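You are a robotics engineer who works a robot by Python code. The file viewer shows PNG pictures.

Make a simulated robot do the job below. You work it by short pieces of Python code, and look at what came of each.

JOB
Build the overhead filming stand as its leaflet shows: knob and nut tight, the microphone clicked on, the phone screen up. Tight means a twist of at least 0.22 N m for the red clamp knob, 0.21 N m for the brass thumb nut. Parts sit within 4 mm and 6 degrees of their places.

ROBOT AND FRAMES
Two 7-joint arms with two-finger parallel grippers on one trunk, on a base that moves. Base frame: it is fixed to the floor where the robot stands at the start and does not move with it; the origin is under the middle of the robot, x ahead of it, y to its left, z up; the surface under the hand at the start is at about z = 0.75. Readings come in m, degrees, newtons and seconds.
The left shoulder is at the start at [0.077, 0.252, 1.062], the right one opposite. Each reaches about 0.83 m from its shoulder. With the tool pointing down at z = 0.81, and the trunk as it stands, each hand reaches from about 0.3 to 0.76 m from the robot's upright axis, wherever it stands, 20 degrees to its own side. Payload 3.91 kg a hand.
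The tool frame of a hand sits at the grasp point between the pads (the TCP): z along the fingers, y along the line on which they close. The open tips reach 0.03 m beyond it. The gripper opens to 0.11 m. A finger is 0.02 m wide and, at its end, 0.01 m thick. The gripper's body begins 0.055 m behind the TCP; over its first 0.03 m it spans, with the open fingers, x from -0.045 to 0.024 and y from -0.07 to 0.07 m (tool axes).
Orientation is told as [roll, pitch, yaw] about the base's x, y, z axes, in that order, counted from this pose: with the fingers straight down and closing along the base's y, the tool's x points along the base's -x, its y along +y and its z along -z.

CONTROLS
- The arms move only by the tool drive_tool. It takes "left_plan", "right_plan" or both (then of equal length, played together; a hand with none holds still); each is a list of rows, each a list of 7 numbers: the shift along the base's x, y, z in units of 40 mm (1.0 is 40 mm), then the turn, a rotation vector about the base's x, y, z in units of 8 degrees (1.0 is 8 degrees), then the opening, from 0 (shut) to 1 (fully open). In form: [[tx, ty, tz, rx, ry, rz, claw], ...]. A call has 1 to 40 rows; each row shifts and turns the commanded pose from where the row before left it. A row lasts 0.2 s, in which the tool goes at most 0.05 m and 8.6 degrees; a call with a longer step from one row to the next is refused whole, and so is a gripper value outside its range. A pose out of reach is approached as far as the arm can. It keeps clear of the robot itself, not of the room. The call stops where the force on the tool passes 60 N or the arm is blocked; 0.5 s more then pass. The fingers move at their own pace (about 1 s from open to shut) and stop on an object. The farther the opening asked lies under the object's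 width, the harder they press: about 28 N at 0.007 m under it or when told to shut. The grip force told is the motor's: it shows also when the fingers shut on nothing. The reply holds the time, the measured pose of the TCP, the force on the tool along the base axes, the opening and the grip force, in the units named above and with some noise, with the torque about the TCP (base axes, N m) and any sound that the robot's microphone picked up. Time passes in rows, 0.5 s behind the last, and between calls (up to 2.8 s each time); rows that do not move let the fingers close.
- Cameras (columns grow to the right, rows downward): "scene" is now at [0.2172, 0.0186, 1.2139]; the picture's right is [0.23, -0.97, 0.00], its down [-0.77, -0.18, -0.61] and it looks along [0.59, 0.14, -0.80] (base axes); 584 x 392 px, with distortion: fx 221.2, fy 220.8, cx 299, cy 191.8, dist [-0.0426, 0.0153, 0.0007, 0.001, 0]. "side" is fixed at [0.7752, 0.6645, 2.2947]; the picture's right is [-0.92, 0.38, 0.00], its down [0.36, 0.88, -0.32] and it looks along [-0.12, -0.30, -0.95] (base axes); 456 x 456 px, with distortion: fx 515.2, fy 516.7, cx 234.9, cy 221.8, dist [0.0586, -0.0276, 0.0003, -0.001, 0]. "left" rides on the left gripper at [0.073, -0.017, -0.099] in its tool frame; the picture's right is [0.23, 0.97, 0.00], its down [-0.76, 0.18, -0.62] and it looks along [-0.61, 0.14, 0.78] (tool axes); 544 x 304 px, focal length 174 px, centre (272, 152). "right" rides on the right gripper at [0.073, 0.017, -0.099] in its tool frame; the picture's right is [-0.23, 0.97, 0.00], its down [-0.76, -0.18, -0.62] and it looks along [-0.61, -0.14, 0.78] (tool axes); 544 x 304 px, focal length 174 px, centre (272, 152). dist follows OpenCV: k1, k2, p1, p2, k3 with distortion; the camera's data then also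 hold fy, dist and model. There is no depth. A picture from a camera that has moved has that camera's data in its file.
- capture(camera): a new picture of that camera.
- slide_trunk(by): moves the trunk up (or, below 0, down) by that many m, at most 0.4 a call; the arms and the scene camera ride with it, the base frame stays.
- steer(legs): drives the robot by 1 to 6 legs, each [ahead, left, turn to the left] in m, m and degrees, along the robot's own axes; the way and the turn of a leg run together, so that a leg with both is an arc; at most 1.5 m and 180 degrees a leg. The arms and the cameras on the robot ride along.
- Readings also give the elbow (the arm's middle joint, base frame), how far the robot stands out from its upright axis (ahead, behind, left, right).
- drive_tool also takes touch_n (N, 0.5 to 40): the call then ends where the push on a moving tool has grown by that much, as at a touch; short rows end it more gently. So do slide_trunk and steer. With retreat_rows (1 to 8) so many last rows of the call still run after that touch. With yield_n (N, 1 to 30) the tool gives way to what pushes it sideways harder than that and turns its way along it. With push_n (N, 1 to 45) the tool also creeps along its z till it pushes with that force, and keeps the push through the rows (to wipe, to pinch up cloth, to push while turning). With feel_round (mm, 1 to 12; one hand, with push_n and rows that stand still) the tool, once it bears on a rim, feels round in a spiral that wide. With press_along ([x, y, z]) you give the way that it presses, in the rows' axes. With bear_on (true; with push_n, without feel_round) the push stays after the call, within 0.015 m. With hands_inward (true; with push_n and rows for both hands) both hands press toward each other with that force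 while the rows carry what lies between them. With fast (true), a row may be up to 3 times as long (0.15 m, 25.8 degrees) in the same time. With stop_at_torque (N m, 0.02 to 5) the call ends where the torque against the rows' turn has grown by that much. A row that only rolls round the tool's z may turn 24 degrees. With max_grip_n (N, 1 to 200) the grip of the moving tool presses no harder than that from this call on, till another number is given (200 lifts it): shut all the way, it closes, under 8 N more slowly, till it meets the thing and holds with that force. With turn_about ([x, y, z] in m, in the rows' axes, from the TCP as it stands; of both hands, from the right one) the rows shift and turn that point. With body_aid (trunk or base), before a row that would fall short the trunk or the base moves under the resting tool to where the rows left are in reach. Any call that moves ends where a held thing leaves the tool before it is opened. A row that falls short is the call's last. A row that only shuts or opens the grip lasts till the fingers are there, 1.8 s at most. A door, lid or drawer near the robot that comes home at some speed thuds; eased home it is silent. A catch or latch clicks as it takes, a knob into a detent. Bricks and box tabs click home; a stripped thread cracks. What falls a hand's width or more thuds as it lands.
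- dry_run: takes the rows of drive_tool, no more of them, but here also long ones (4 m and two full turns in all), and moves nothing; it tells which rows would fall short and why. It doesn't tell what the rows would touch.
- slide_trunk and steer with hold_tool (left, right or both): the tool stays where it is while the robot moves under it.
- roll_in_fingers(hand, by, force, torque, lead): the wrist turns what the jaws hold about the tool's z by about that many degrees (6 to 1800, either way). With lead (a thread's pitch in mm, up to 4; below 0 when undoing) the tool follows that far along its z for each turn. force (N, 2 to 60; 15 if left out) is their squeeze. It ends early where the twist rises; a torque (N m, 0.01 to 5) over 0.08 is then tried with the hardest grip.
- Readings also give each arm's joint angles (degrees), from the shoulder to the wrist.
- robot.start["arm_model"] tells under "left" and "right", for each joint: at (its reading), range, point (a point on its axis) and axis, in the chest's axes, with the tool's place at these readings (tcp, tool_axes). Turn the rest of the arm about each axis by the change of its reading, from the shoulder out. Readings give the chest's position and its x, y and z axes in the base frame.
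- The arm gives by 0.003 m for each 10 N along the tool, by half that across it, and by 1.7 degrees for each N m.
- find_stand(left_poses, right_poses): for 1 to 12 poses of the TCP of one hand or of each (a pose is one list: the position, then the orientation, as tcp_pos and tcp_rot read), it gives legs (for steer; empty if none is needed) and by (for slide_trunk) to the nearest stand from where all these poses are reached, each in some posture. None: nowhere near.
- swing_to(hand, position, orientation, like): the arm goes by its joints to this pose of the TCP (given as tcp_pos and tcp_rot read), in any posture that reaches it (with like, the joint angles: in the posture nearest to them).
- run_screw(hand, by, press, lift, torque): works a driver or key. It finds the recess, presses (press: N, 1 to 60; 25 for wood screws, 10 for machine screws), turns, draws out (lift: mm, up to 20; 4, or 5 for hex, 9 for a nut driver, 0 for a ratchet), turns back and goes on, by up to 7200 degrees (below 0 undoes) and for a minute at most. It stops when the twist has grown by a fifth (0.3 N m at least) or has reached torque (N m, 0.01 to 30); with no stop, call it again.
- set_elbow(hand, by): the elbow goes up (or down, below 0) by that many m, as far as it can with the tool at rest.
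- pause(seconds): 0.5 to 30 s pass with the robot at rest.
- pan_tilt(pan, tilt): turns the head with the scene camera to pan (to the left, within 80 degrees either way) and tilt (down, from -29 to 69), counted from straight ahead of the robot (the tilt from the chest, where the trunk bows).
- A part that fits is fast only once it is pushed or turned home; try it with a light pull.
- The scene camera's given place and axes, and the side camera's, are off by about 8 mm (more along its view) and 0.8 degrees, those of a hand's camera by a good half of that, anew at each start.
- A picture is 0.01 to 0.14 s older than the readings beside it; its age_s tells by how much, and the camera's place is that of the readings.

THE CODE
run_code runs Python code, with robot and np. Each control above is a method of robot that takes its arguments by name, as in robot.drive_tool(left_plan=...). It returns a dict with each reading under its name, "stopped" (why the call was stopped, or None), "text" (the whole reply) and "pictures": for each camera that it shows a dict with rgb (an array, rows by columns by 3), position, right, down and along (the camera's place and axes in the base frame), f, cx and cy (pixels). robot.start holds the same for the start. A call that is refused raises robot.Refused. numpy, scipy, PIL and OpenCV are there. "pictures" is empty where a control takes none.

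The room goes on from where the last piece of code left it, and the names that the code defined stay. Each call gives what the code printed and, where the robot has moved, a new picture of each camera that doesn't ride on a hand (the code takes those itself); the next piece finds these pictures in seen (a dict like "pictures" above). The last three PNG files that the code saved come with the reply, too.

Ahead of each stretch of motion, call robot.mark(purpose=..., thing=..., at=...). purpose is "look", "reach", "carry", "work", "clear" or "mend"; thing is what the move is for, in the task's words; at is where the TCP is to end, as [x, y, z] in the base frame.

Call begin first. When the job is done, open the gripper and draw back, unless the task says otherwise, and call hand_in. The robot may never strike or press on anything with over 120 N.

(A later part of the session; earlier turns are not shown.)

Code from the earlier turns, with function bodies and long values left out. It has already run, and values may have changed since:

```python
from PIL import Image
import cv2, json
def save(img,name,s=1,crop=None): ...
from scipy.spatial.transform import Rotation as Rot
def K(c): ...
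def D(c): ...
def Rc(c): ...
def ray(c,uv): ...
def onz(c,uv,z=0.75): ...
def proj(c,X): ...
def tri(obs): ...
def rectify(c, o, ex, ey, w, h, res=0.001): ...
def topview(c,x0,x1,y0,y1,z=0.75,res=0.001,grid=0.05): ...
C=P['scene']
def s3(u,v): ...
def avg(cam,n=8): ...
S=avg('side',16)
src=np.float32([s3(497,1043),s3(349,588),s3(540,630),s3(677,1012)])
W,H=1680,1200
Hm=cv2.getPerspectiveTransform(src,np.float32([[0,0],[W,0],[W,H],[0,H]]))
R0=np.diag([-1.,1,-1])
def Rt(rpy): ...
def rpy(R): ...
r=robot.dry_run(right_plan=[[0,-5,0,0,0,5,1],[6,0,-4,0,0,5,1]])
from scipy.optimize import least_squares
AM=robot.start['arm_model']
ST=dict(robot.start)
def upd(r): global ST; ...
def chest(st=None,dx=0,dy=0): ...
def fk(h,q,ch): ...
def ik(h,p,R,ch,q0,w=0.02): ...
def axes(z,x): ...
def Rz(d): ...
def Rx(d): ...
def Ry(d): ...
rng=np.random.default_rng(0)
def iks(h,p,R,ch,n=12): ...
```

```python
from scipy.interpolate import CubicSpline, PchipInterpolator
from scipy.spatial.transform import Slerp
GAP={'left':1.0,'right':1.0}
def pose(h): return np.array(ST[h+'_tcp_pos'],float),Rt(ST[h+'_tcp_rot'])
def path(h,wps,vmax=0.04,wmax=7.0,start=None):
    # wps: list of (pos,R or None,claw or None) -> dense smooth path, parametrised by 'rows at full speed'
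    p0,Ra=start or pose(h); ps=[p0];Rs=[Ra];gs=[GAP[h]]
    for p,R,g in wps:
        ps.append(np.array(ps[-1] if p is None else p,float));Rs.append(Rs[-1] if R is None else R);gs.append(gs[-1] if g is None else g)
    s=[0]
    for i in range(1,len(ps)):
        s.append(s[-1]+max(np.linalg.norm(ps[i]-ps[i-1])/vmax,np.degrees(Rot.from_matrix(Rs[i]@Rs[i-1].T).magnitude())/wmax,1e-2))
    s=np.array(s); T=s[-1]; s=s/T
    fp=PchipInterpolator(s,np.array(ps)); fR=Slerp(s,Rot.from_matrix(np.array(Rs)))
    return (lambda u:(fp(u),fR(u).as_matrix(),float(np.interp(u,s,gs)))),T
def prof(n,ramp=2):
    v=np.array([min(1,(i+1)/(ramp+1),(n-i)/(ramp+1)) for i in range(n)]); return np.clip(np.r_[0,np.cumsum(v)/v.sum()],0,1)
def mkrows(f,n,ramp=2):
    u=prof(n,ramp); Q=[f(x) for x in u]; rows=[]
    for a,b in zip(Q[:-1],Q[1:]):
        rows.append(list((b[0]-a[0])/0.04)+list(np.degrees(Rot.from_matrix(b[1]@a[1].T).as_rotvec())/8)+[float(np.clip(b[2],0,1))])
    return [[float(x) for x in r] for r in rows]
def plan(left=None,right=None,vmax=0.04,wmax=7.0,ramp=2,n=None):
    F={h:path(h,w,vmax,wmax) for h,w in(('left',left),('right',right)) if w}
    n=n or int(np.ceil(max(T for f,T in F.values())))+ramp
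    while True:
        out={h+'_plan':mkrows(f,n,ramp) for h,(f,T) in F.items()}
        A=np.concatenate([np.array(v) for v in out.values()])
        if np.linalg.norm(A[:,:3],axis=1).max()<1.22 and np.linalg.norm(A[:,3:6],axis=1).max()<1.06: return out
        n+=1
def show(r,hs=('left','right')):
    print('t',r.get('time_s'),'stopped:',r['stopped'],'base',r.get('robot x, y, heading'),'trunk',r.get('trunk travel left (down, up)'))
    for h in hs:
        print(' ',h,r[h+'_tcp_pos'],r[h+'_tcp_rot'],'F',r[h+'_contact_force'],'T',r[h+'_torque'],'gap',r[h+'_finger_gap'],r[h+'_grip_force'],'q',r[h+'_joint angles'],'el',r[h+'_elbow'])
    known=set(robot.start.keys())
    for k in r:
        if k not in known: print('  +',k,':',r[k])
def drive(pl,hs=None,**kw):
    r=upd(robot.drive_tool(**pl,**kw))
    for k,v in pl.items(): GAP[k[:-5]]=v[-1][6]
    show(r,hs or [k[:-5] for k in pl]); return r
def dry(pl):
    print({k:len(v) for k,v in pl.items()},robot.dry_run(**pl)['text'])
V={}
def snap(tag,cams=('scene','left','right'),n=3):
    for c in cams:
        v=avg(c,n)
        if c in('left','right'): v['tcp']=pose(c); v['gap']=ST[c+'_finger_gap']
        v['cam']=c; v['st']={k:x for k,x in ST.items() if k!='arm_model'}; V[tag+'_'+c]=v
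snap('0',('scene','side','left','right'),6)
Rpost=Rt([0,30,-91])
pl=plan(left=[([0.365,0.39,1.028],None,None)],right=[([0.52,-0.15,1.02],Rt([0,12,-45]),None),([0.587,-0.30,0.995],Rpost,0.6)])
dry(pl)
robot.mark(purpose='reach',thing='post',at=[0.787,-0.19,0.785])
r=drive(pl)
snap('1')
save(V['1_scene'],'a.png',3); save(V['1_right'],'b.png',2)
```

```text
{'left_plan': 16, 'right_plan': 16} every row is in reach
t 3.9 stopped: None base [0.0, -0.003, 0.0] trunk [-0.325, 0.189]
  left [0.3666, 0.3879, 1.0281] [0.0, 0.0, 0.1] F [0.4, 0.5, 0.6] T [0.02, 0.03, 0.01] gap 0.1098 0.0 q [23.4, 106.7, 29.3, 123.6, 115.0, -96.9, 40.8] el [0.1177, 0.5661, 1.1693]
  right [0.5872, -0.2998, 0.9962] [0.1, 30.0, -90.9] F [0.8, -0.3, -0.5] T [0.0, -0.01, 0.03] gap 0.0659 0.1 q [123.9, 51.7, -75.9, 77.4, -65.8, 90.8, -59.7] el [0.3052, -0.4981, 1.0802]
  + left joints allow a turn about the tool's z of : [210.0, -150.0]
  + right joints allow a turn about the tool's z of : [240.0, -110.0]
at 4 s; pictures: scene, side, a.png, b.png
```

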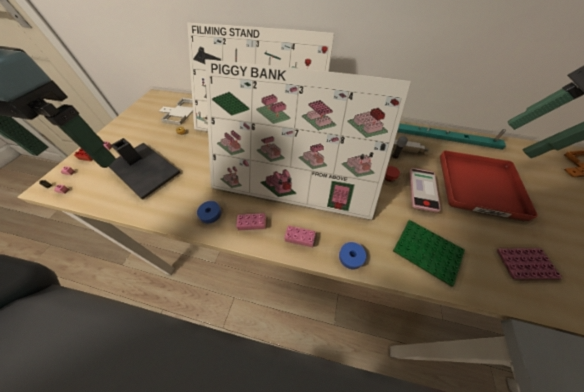

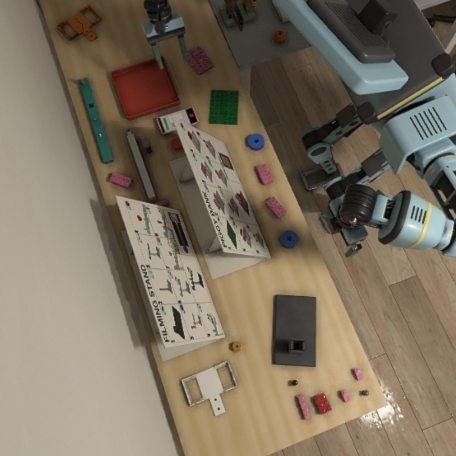

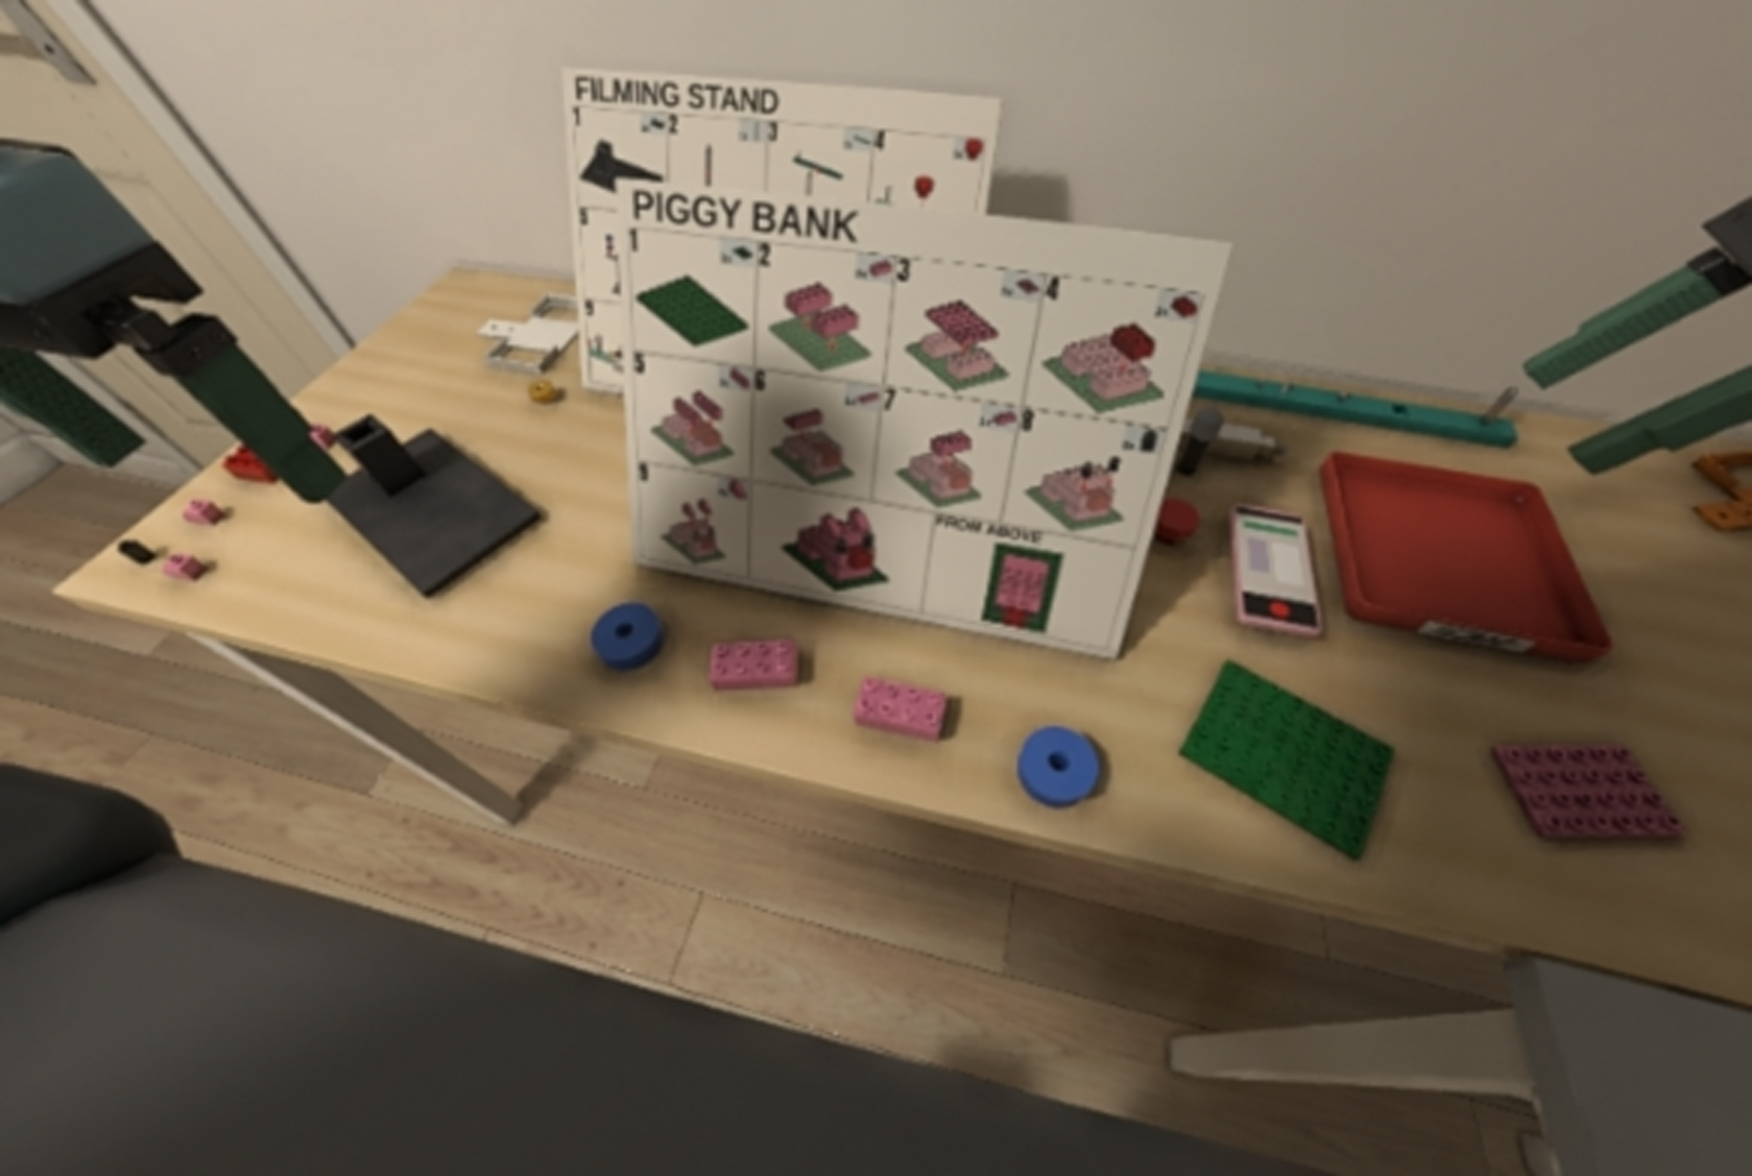

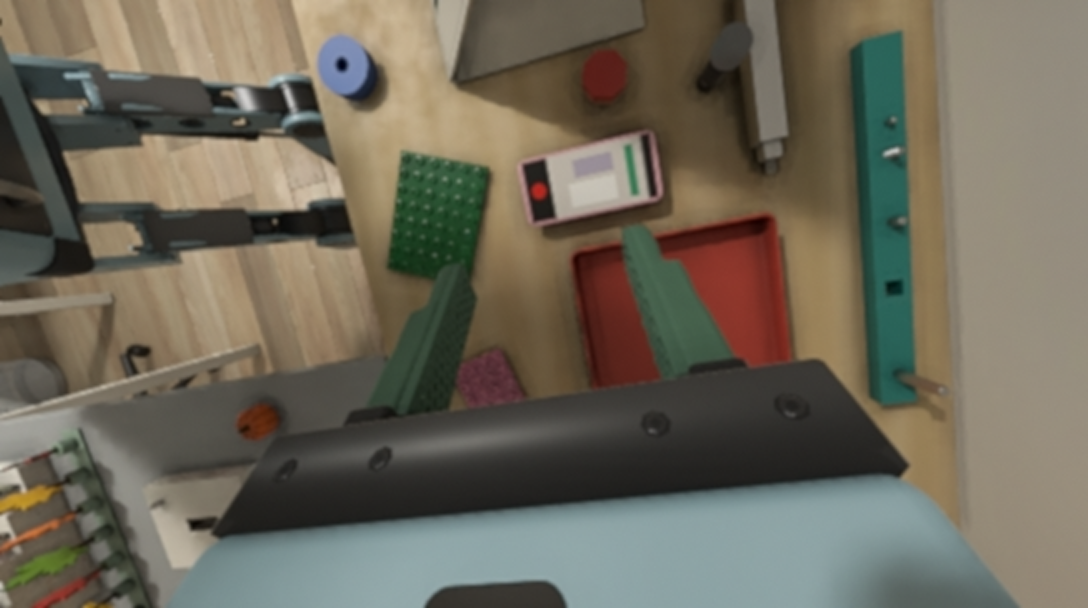

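```python
def steer(legs,**kw):
    r=upd(robot.steer(legs=legs,**kw)); show(r); return r
r=steer([[0.2,0,0]])
snap('2')
save(V['2_scene'],'a.png',3); save(V['2_right'],'b.png',3,(0,0,544,230)); save(V['2_left'],'c.png',3,(0,0,544,230))
```

```text
t 5.8 stopped: None base [0.197, -0.0051, 0.2] trunk [-0.328, 0.187]
  left [0.5634, 0.3928, 1.0298] [0.0, -0.1, 0.3] F [0.8, 0.9, -0.2] T [0.04, 0.02, -0.02] gap 0.1098 0.0 q [23.6, 106.6, 29.3, 123.6, 115.1, -97.1, 40.8] el [0.3134, 0.5672, 1.1682]
  right [0.7885, -0.2954, 0.9952] [0.1, 29.9, -90.6] F [0.8, -0.2, -0.2] T [-0.01, -0.01, -0.02] gap 0.0659 0.0 q [124.0, 51.7, -75.9, 77.5, -65.8, 90.8, -59.6] el [0.5085, -0.4942, 1.0791]
at 6 s; pictures: scene, side, a.png, b.png, c.png
```

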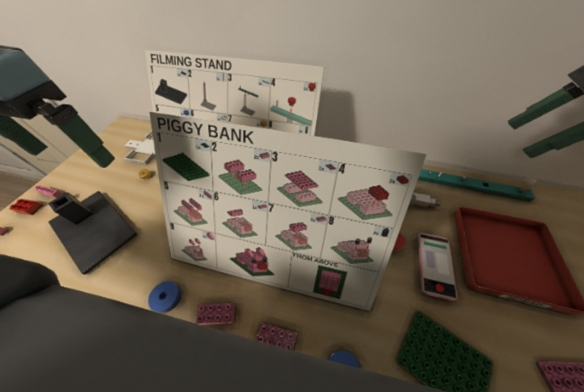

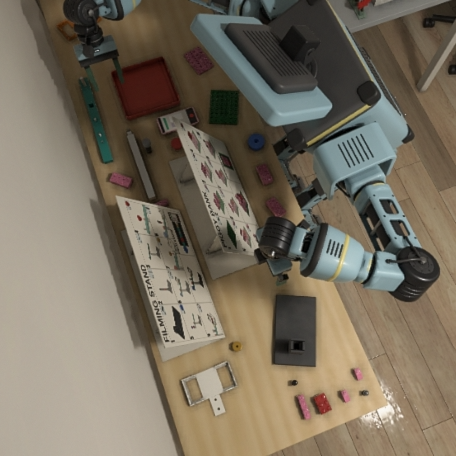

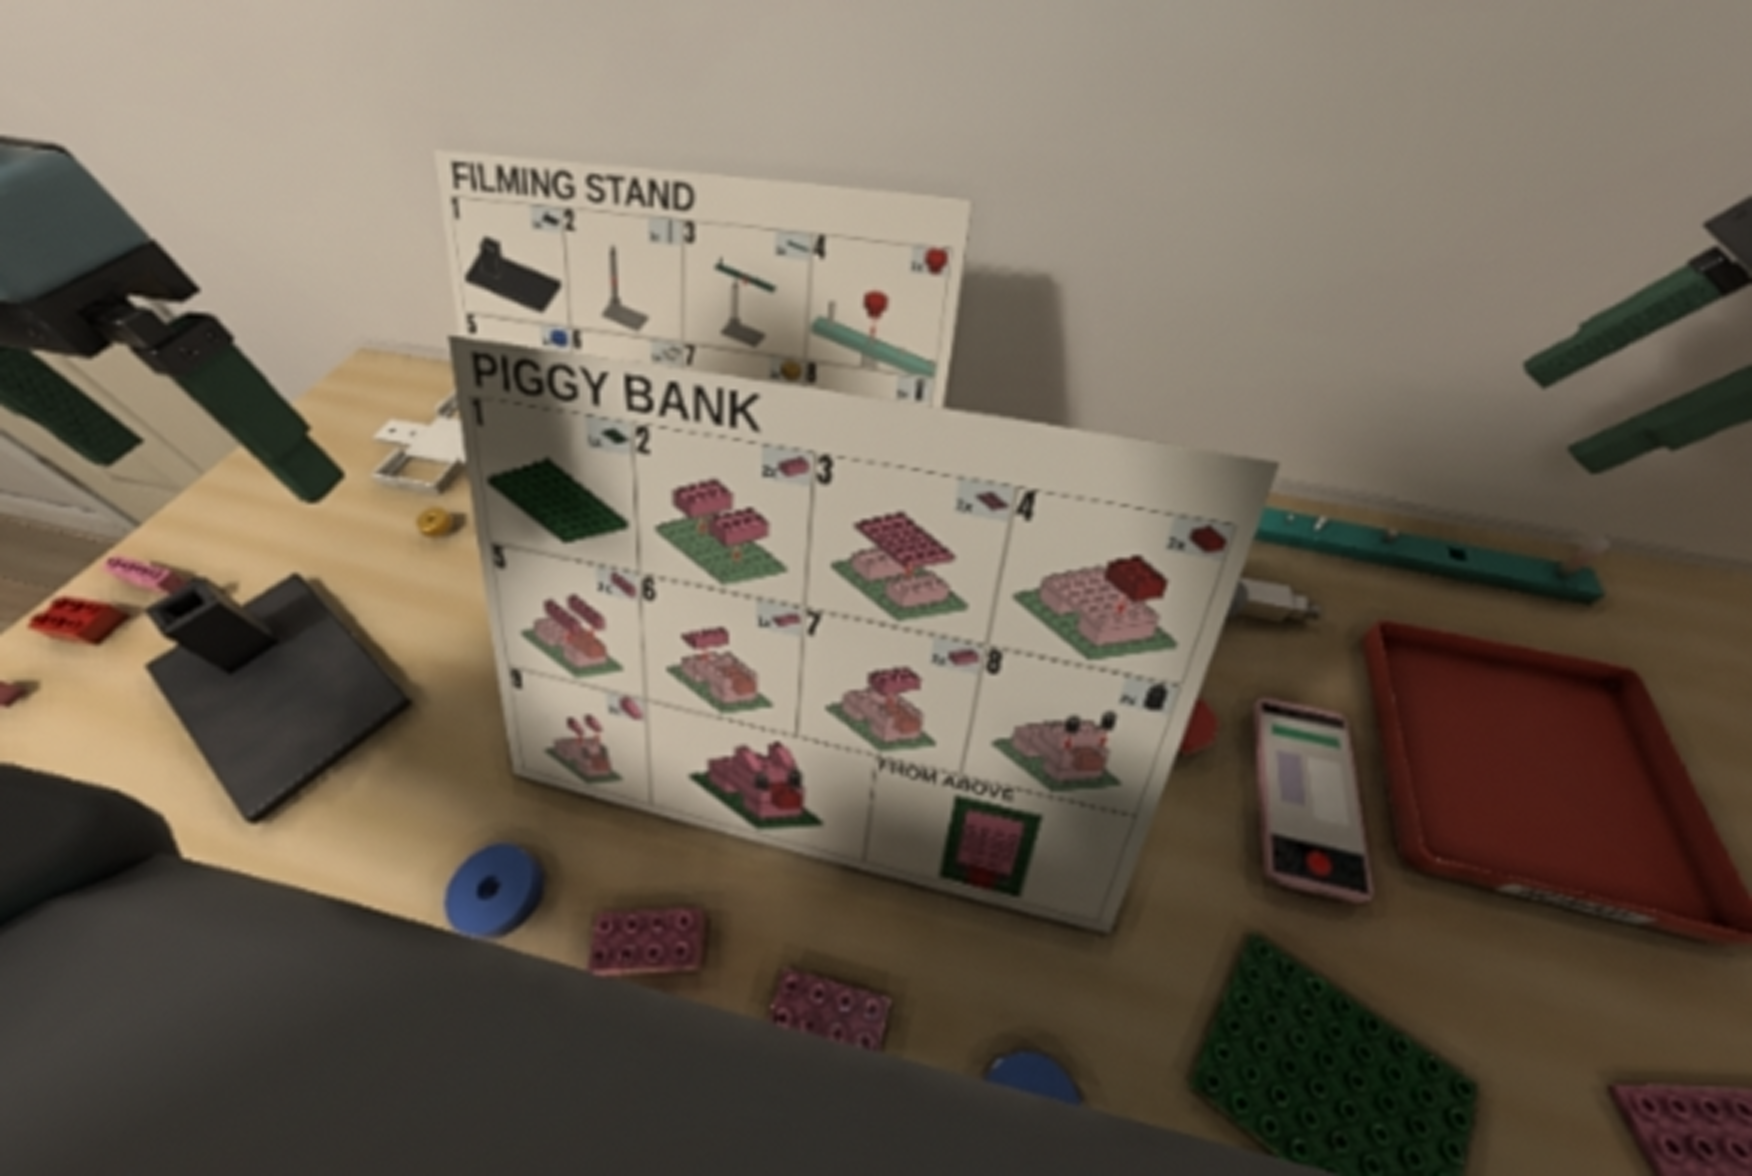

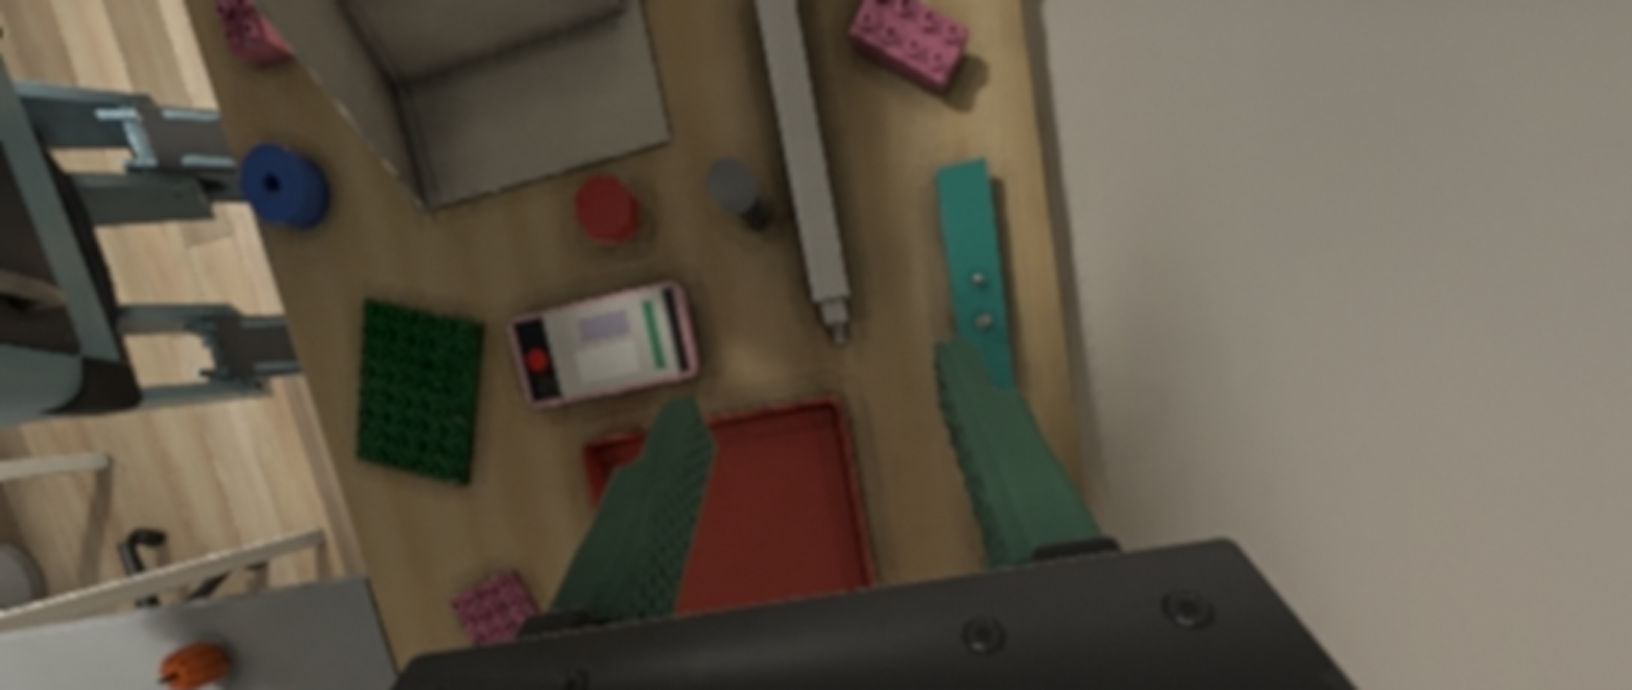

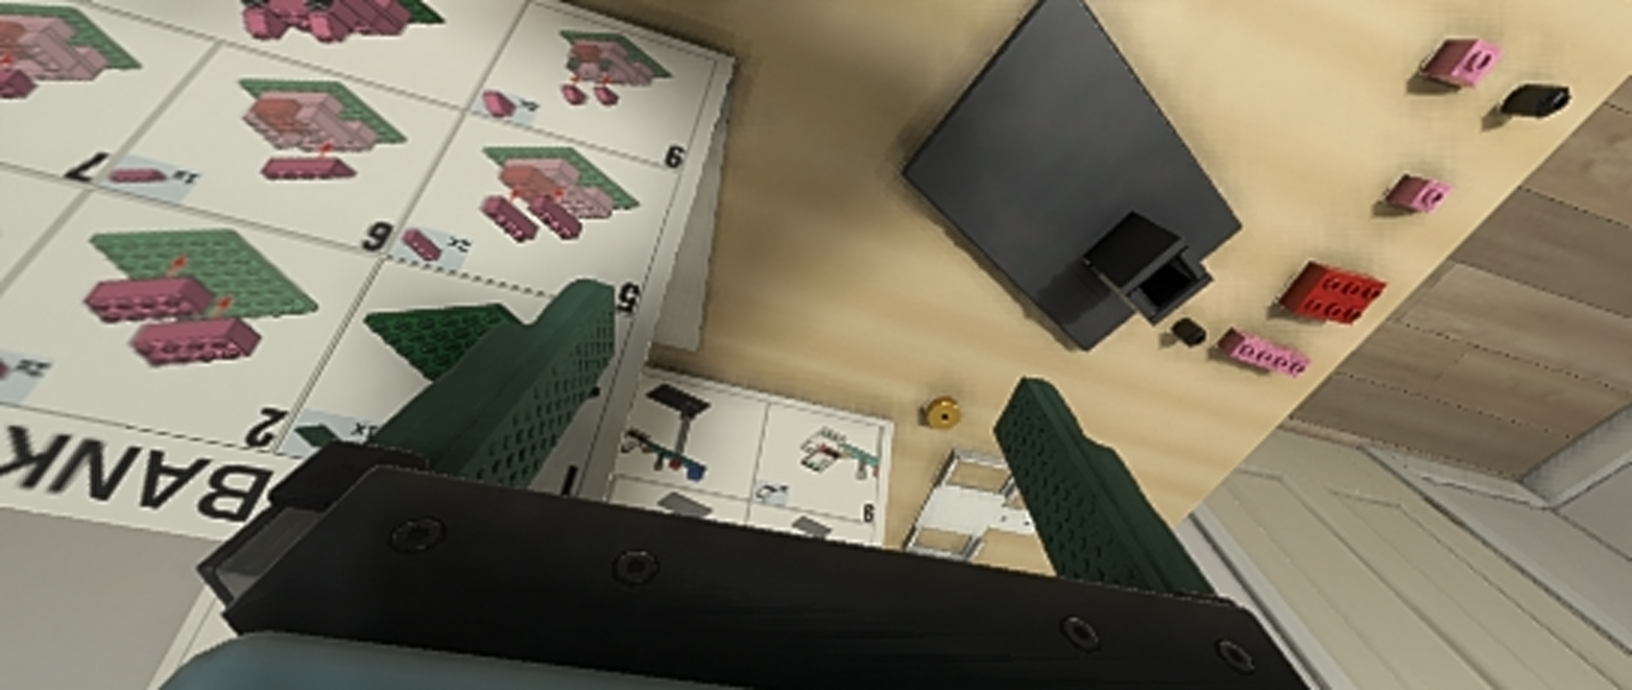

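```python
def zoom(v,crop,s,pts=None,lines=None,gain=1.0,gamma=1.0,grid=True):
    x0,y0,x1,y1=crop
    a=v['rgb'][y0:y1,x0:x1].astype(float)/255
    a=(np.clip(a*gain,0,1)**gamma*255).astype(np.uint8)
    a=cv2.resize(a,None,fx=s,fy=s,interpolation=cv2.INTER_CUBIC).copy()
    T=lambda uv:(int(round(((uv[0]-x0+.5)*s-.5)*16)),int(round(((uv[1]-y0+.5)*s-.5)*16)))
    if grid:
        st=10 if s>=5 else 20
        for x in range((x0//st+1)*st,x1,st):
            X=int((x-x0+.5)*s); cv2.line(a,(X,0),(X,8),(255,255,0),1); cv2.putText(a,str(x),(X-12,20),0,0.38,(255,255,0),1)
        for y in range((y0//st+1)*st,y1,st):
            Y=int((y-y0+.5)*s); cv2.line(a,(0,Y),(8,Y),(255,255,0),1); cv2.putText(a,str(y),(10,Y+4),0,0.38,(255,255,0),1)
    for p in (pts if pts is not None else []): cv2.circle(a,T(p),40,(255,0,255),1,cv2.LINE_AA,4)
    for l in (lines or []):
        for p,q in zip(l[:-1],l[1:]): cv2.line(a,T(p),T(q),(255,0,255),1,cv2.LINE_AA,4)
    return a
def sv(a,n): Image.fromarray(a).save(n)
def fingers(v):
    p,R=v['tcp']; g=v['gap']/2; L=[]
    for s in(1,-1):
        loop=[[.01,s*g,-.02],[.01,s*g,.03],[.01,s*(g+.01),.03],[-.01,s*(g+.01),.03],[-.01,s*g,.03],[.01,s*g,.03],[-.01,s*g,.03],[-.01,s*g,-.02]]
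        L.append(proj(v,p+np.array(loop)@R.T))
    return L
for k in V:
    v=V[k]
    if 'tcp' in v:
        p,R=v['tcp']; print(k,R.T@(v['position']-p),(Rc(v)@R).round(4).tolist())
    else: print(k,v['position'],v['st']['chest position'],v['st']['chest axes'][0],v['st']['head pan, tilt'])
sv(np.vstack([zoom(V[k],(170,90,390,190),7,lines=fingers(V[k]),gamma=.7) for k in('0_right','1_right')]),'a.png')
sv(np.vstack([zoom(V[k],(160,80,390,180),7,lines=fingers(V[k]),gamma=.7) for k in('0_left','2_left')]),'b.png')
```

```text
0_scene [0.2172 0.0186 1.2139] [0.0619, 0.0009, 1.073] [0.8457, 0.0, -0.5337] [13.3, 52.8]
0_side [0.7752 0.6645 2.2947] [0.0619, 0.0009, 1.073] [0.8457, 0.0, -0.5337] [13.3, 52.8]
0_left [ 0.071  -0.0173 -0.1   ] [[0.2273, 0.9738, -0.0001], [-0.7622, 0.1779, -0.6224], [-0.6061, 0.1415, 0.7827]]
0_right [ 0.0729  0.0182 -0.099 ] [[-0.2267, 0.974, -0.0007], [-0.7613, -0.1777, -0.6236], [-0.6075, -0.1408, 0.7818]]
1_scene [0.2165 0.0187 1.2166] [0.0594, 0.0001, 1.0749] [0.8471, 0.0, -0.5314] [13.3, 52.8]
1_left [ 0.0722 -0.0153 -0.1006] [[0.2267, 0.974, 0.0004], [-0.7613, 0.1775, -0.6236], [-0.6075, 0.1411, 0.7817]]
1_right [ 0.0739  0.0182 -0.0978] [[-0.2293, 0.9734, -0.0008], [-0.7618, -0.1799, -0.6223], [-0.6059, -0.1421, 0.7827]]
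2_scene [0.4153 0.0201 1.2165] [0.2582, -0.0, 1.0752] [0.8468, 0.0045, -0.5319] [13.3, 52.8]
2_left [ 0.0739 -0.0185 -0.0979] [[0.2276, 0.9738, -0.001], [-0.7618, 0.1774, -0.623], [-0.6065, 0.1425, 0.7822]]
2_right [ 0.0742  0.0176 -0.0998] [[-0.2265, 0.974, 0.0], [-0.7628, -0.1774, -0.6218], [-0.6056, -0.1409, 0.7832]]
at 6 s; pictures: a.png, b.png
```

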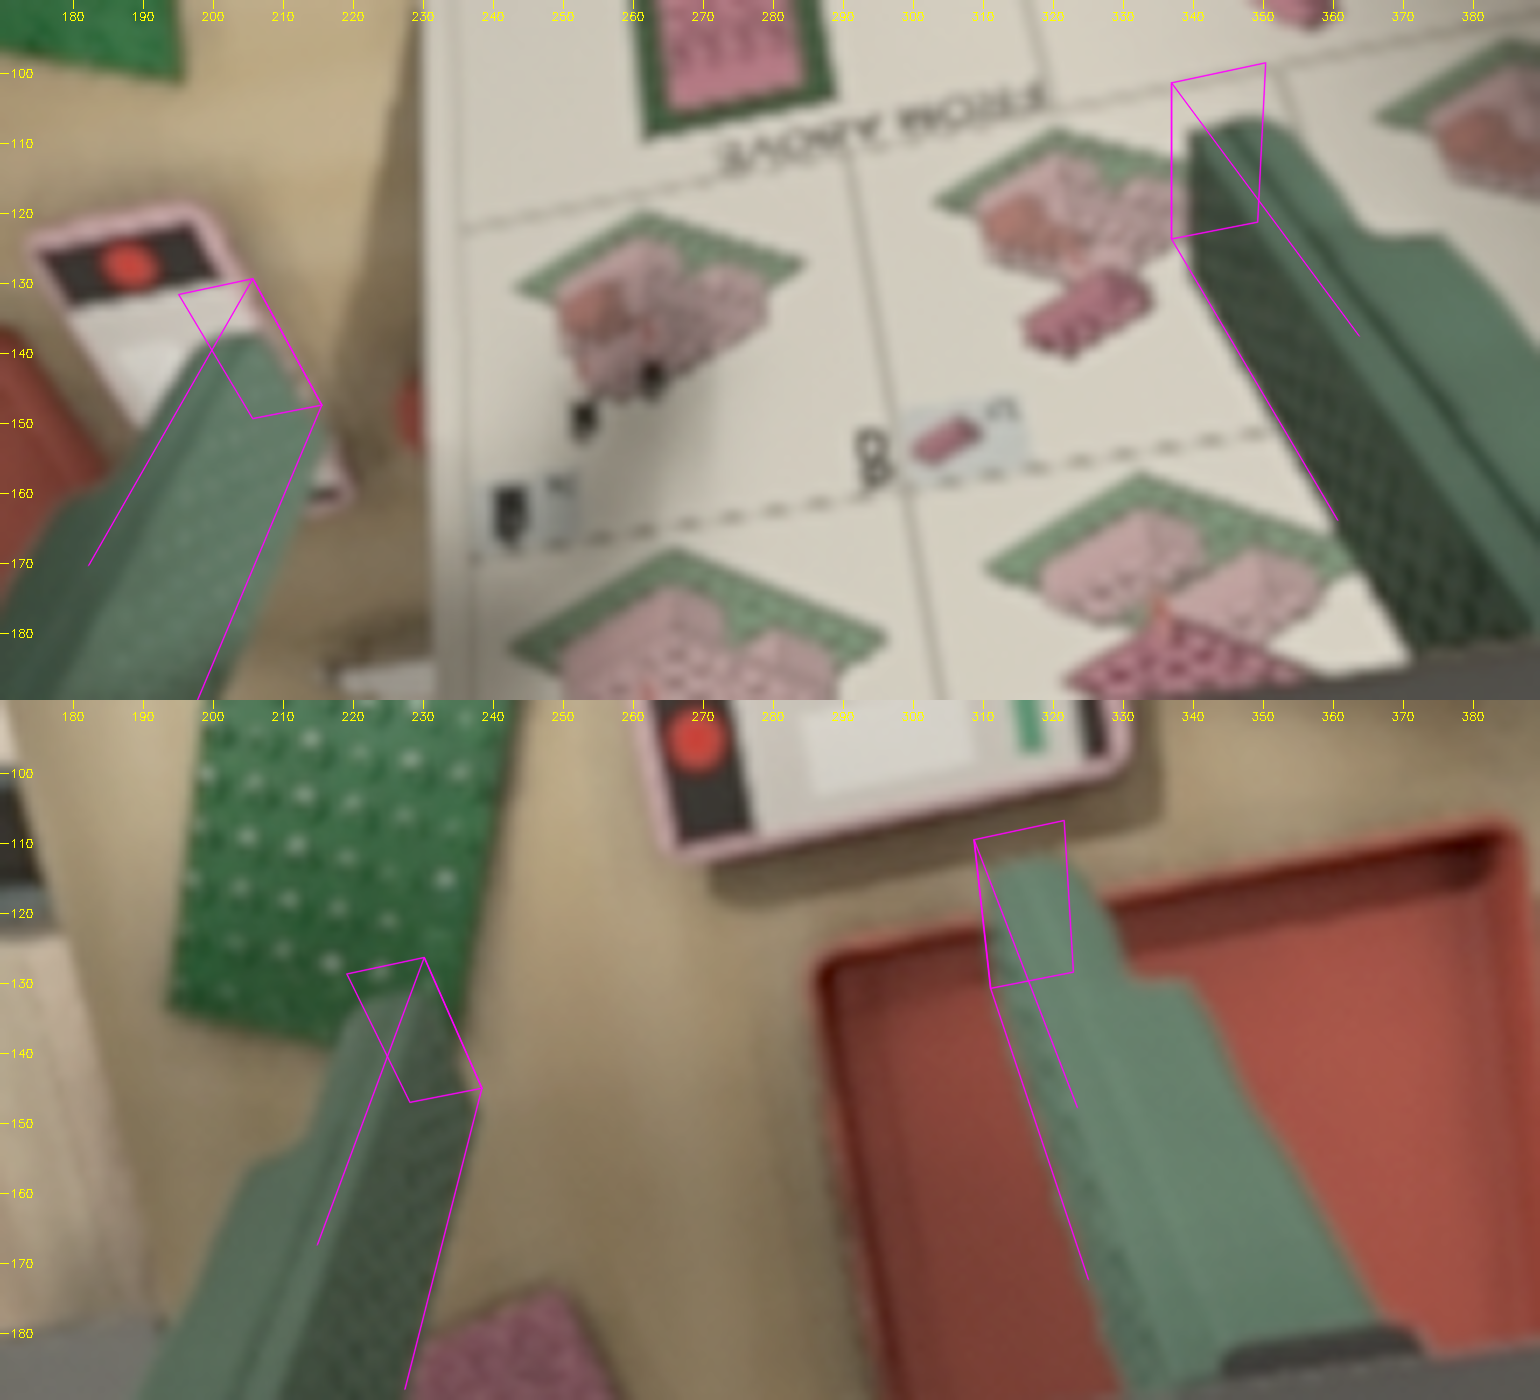

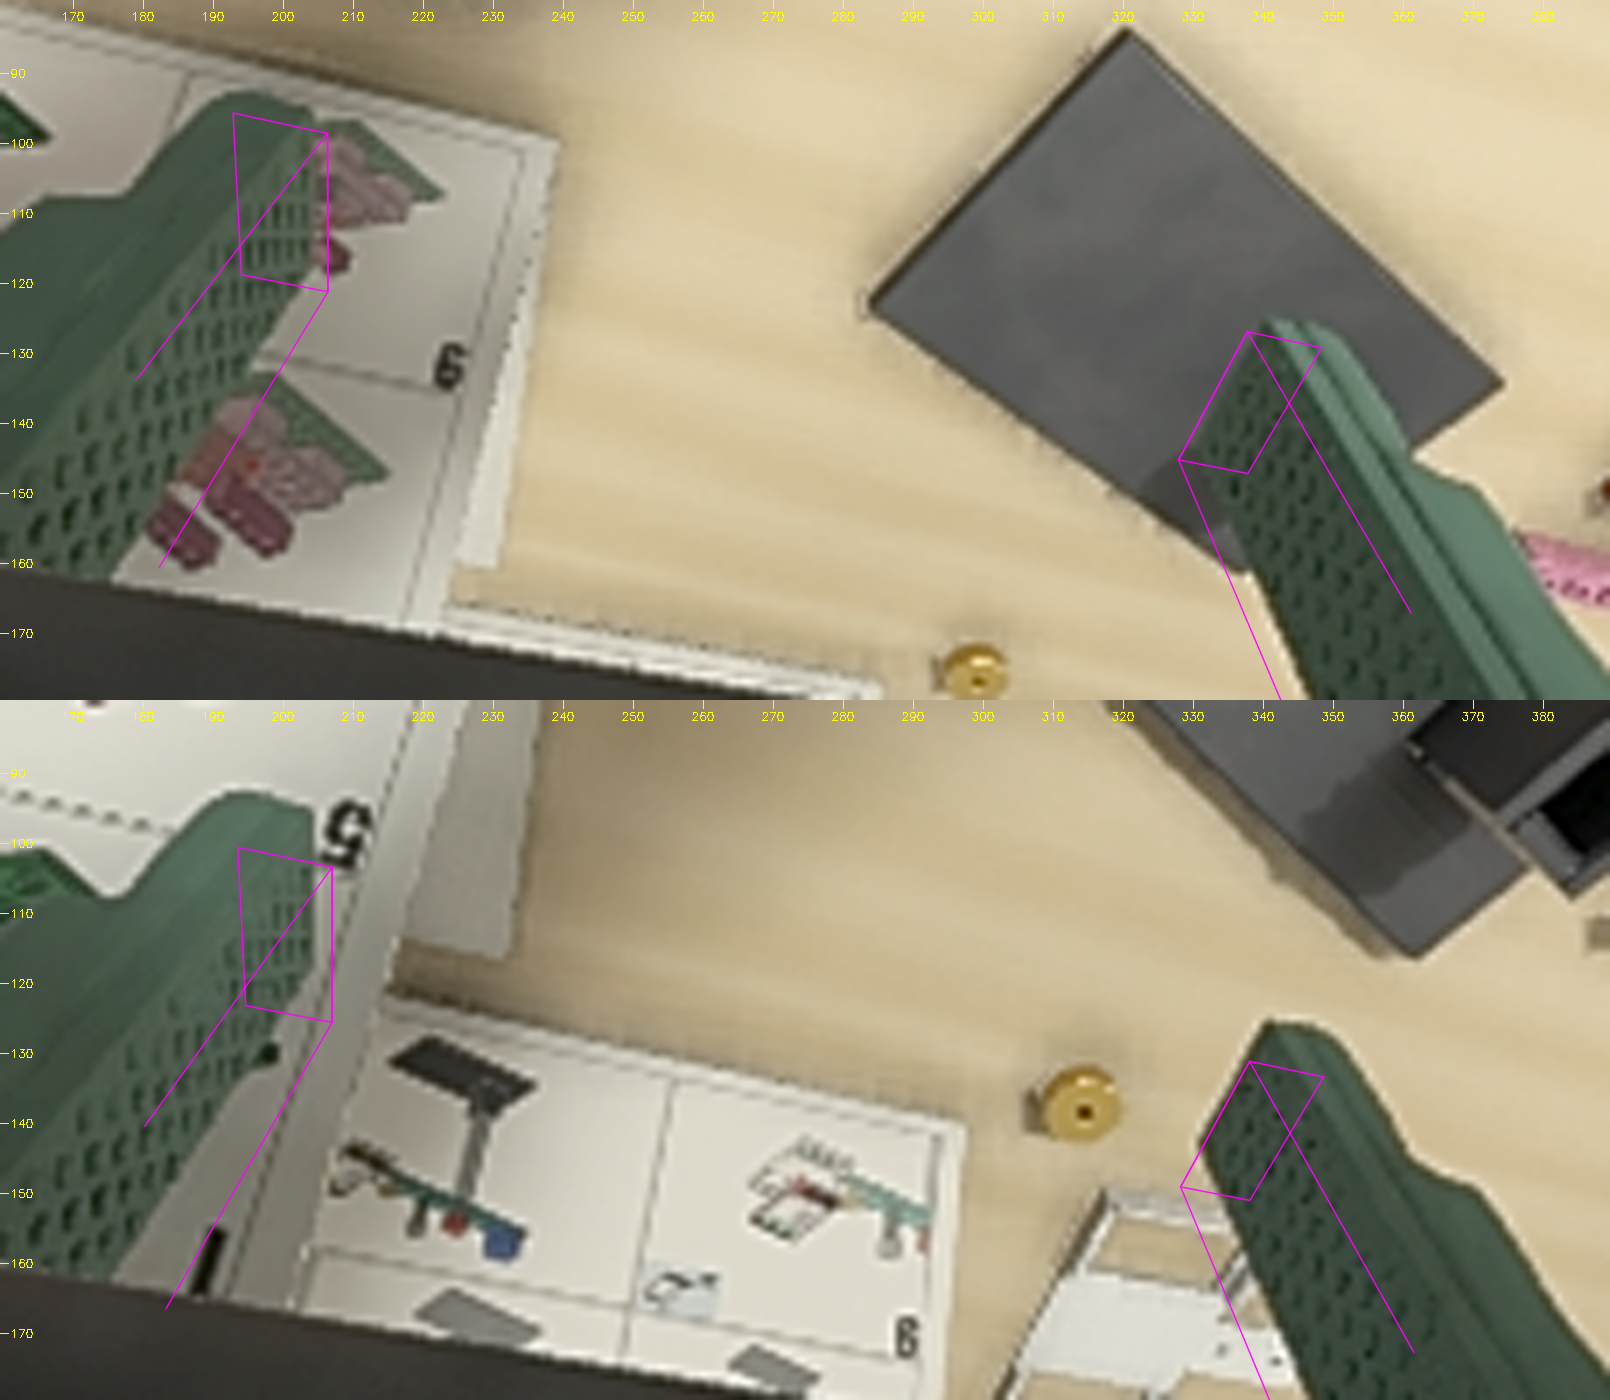

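```python
for i in range(3):
    c=robot.capture(camera='right')['pictures']['right']; print(c['position'],c['along'])
MP={'left':np.array([0.073,-0.017,-0.099]),'right':np.array([0.073,0.017,-0.099])}
def nomR(h):
    a=np.array([0,0,-0.005])-MP[h]; a/=np.linalg.norm(a); r=np.cross(a,[0,0,-1.]); r/=np.linalg.norm(r); r*=np.sign(r[1]); return np.array([r,np.cross(a,r),a])
MR={h:nomR(h) for h in MP}; print(MR)
def toolof(v):
    h=v['cam']; R=Rc(v).T@MR[h]; return np.array(v['position'])-R@MP[h],R
for k,v in V.items():
    if 'tcp' in v:
        p,R=toolof(v); print(k,p,rpy(R),p-v['tcp'][0],rpy(R)-rpy(v['tcp'][1]))
CAL={c:np.zeros(6) for c in('scene','side','left','right')}
def cal(v,x=None):
    x=CAL[v['cam']] if x is None else x
    R=Rc(v); R2=Rot.from_rotvec(x[3:]).as_matrix()@R
    w=dict(v); w['position']=np.array(v['position'])+R.T@x[:3]; w['right'],w['down'],w['along']=R2; return w
def CV(k): return cal(V[k])
def z3(u,v,s=3,o=(0,0)): return (o[0]+(u+.5)/s-.5,o[1]+(v+.5)/s-.5)
# rough planes
print('red dot',tri([(V['1_right'],z3(540,190,2)),(V['2_right'],z3(538,360)),(V['0_right'],z3(377,256,2)),(V['1_scene'],z3(1279,609)),(V['2_scene'],z3(1319,863)),(V['0_side'],z3(575,346))]))
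for n,o in dict(TL=[('1_scene',(619,177)),('2_scene',(451,336)),('0_side',(672,756))],TR=[('1_scene',(1231,243)),('2_scene',(1277,463)),('0_side',(523,361))],BL=[('1_scene',(636,565)),('2_scene',(512,776)),('2_left',(735,58)),('0_side',(812,771))],BR=[('1_scene',(1119,657)),('2_scene',(1113,931)),('2_right',(430,210))]).items():
    print(n,tri([(V[k],z3(*uv)) for k,uv in o]))
```

```text
[ 0.8061 -0.281   1.1187] [-0.1409 -0.133  -0.9811]
[ 0.8061 -0.281   1.1187] [-0.1409 -0.133  -0.9811]
[ 0.8061 -0.281   1.1187] [-0.1409 -0.133  -0.9811]
{'left': array([[ 0.2268,  0.9739,  0.    ],
       [-0.7615,  0.1773, -0.6234],
       [-0.6072,  0.1414,  0.7819]]), 'right': array([[-0.2268,  0.9739, -0.    ],
       [-0.7615, -0.1773, -0.6234],
       [-0.6072, -0.1414,  0.7819]])}
0_left [0.4191 0.3843 1.029 ] [-0.0123  0.0742  0.1294] [ 0.0018 -0.0003  0.0009] [-0.0123  0.0742  0.0294]
0_right [ 0.4985 -0.0002  1.0156] [ 0.0391 -0.1189  0.004 ] [0.0001 0.0013 0.    ] [ 0.0391 -0.0189  0.004 ]
1_left [0.3674 0.3896 1.0297] [-0.0197 -0.0182  0.0955] [0.0008 0.0017 0.0016] [-0.0197 -0.0182 -0.0045]
1_right [ 0.5884 -0.2982  0.9956] [  0.0774  30.0686 -91.0675] [ 0.0012  0.0016 -0.0006] [-0.0226  0.0686 -0.1675]
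2_left [0.5624 0.3914 1.0287] [ 0.0473 -0.0547  0.3462] [-0.001  -0.0014 -0.0011] [0.0473 0.0453 0.0462]
2_right [ 0.7892 -0.2945  0.9964] [  0.1349  30.019  -90.5797] [0.0007 0.0009 0.0012] [0.0349 0.119  0.0203]
red dot (array([ 0.5776, -0.2174,  0.774 ]), [array([ 0.7, -2.3]), array([-1.4, -2.7]), array([-2.2, -0.3]), array([1.7, 2.1]), array([1. , 2.2]), array([-2.4,  1. ])])
TL (array([0.665, 0.328, 1.019]), [array([1.1, 0.7]), array([-0.1, -1.5]), array([0.9, 0.3])])
TR (array([ 0.6526, -0.0833,  1.0235]), [array([-1.2,  0.5]), array([-3.3,  0.6]), array([-0.8, -2. ])])
BL (array([0.5134, 0.3286, 0.7574]), [array([-0.3,  0.4]), array([0.1, 0.3]), array([-1.8,  3.9]), array([1.5, 0.1])])
BR (array([ 0.5172, -0.0955,  0.7533]), [array([1.4, 1.5]), array([ 0.6, -0.3]), array([-0. , -2.6])])
at 6 s; pictures: none, as the robot has not moved
```

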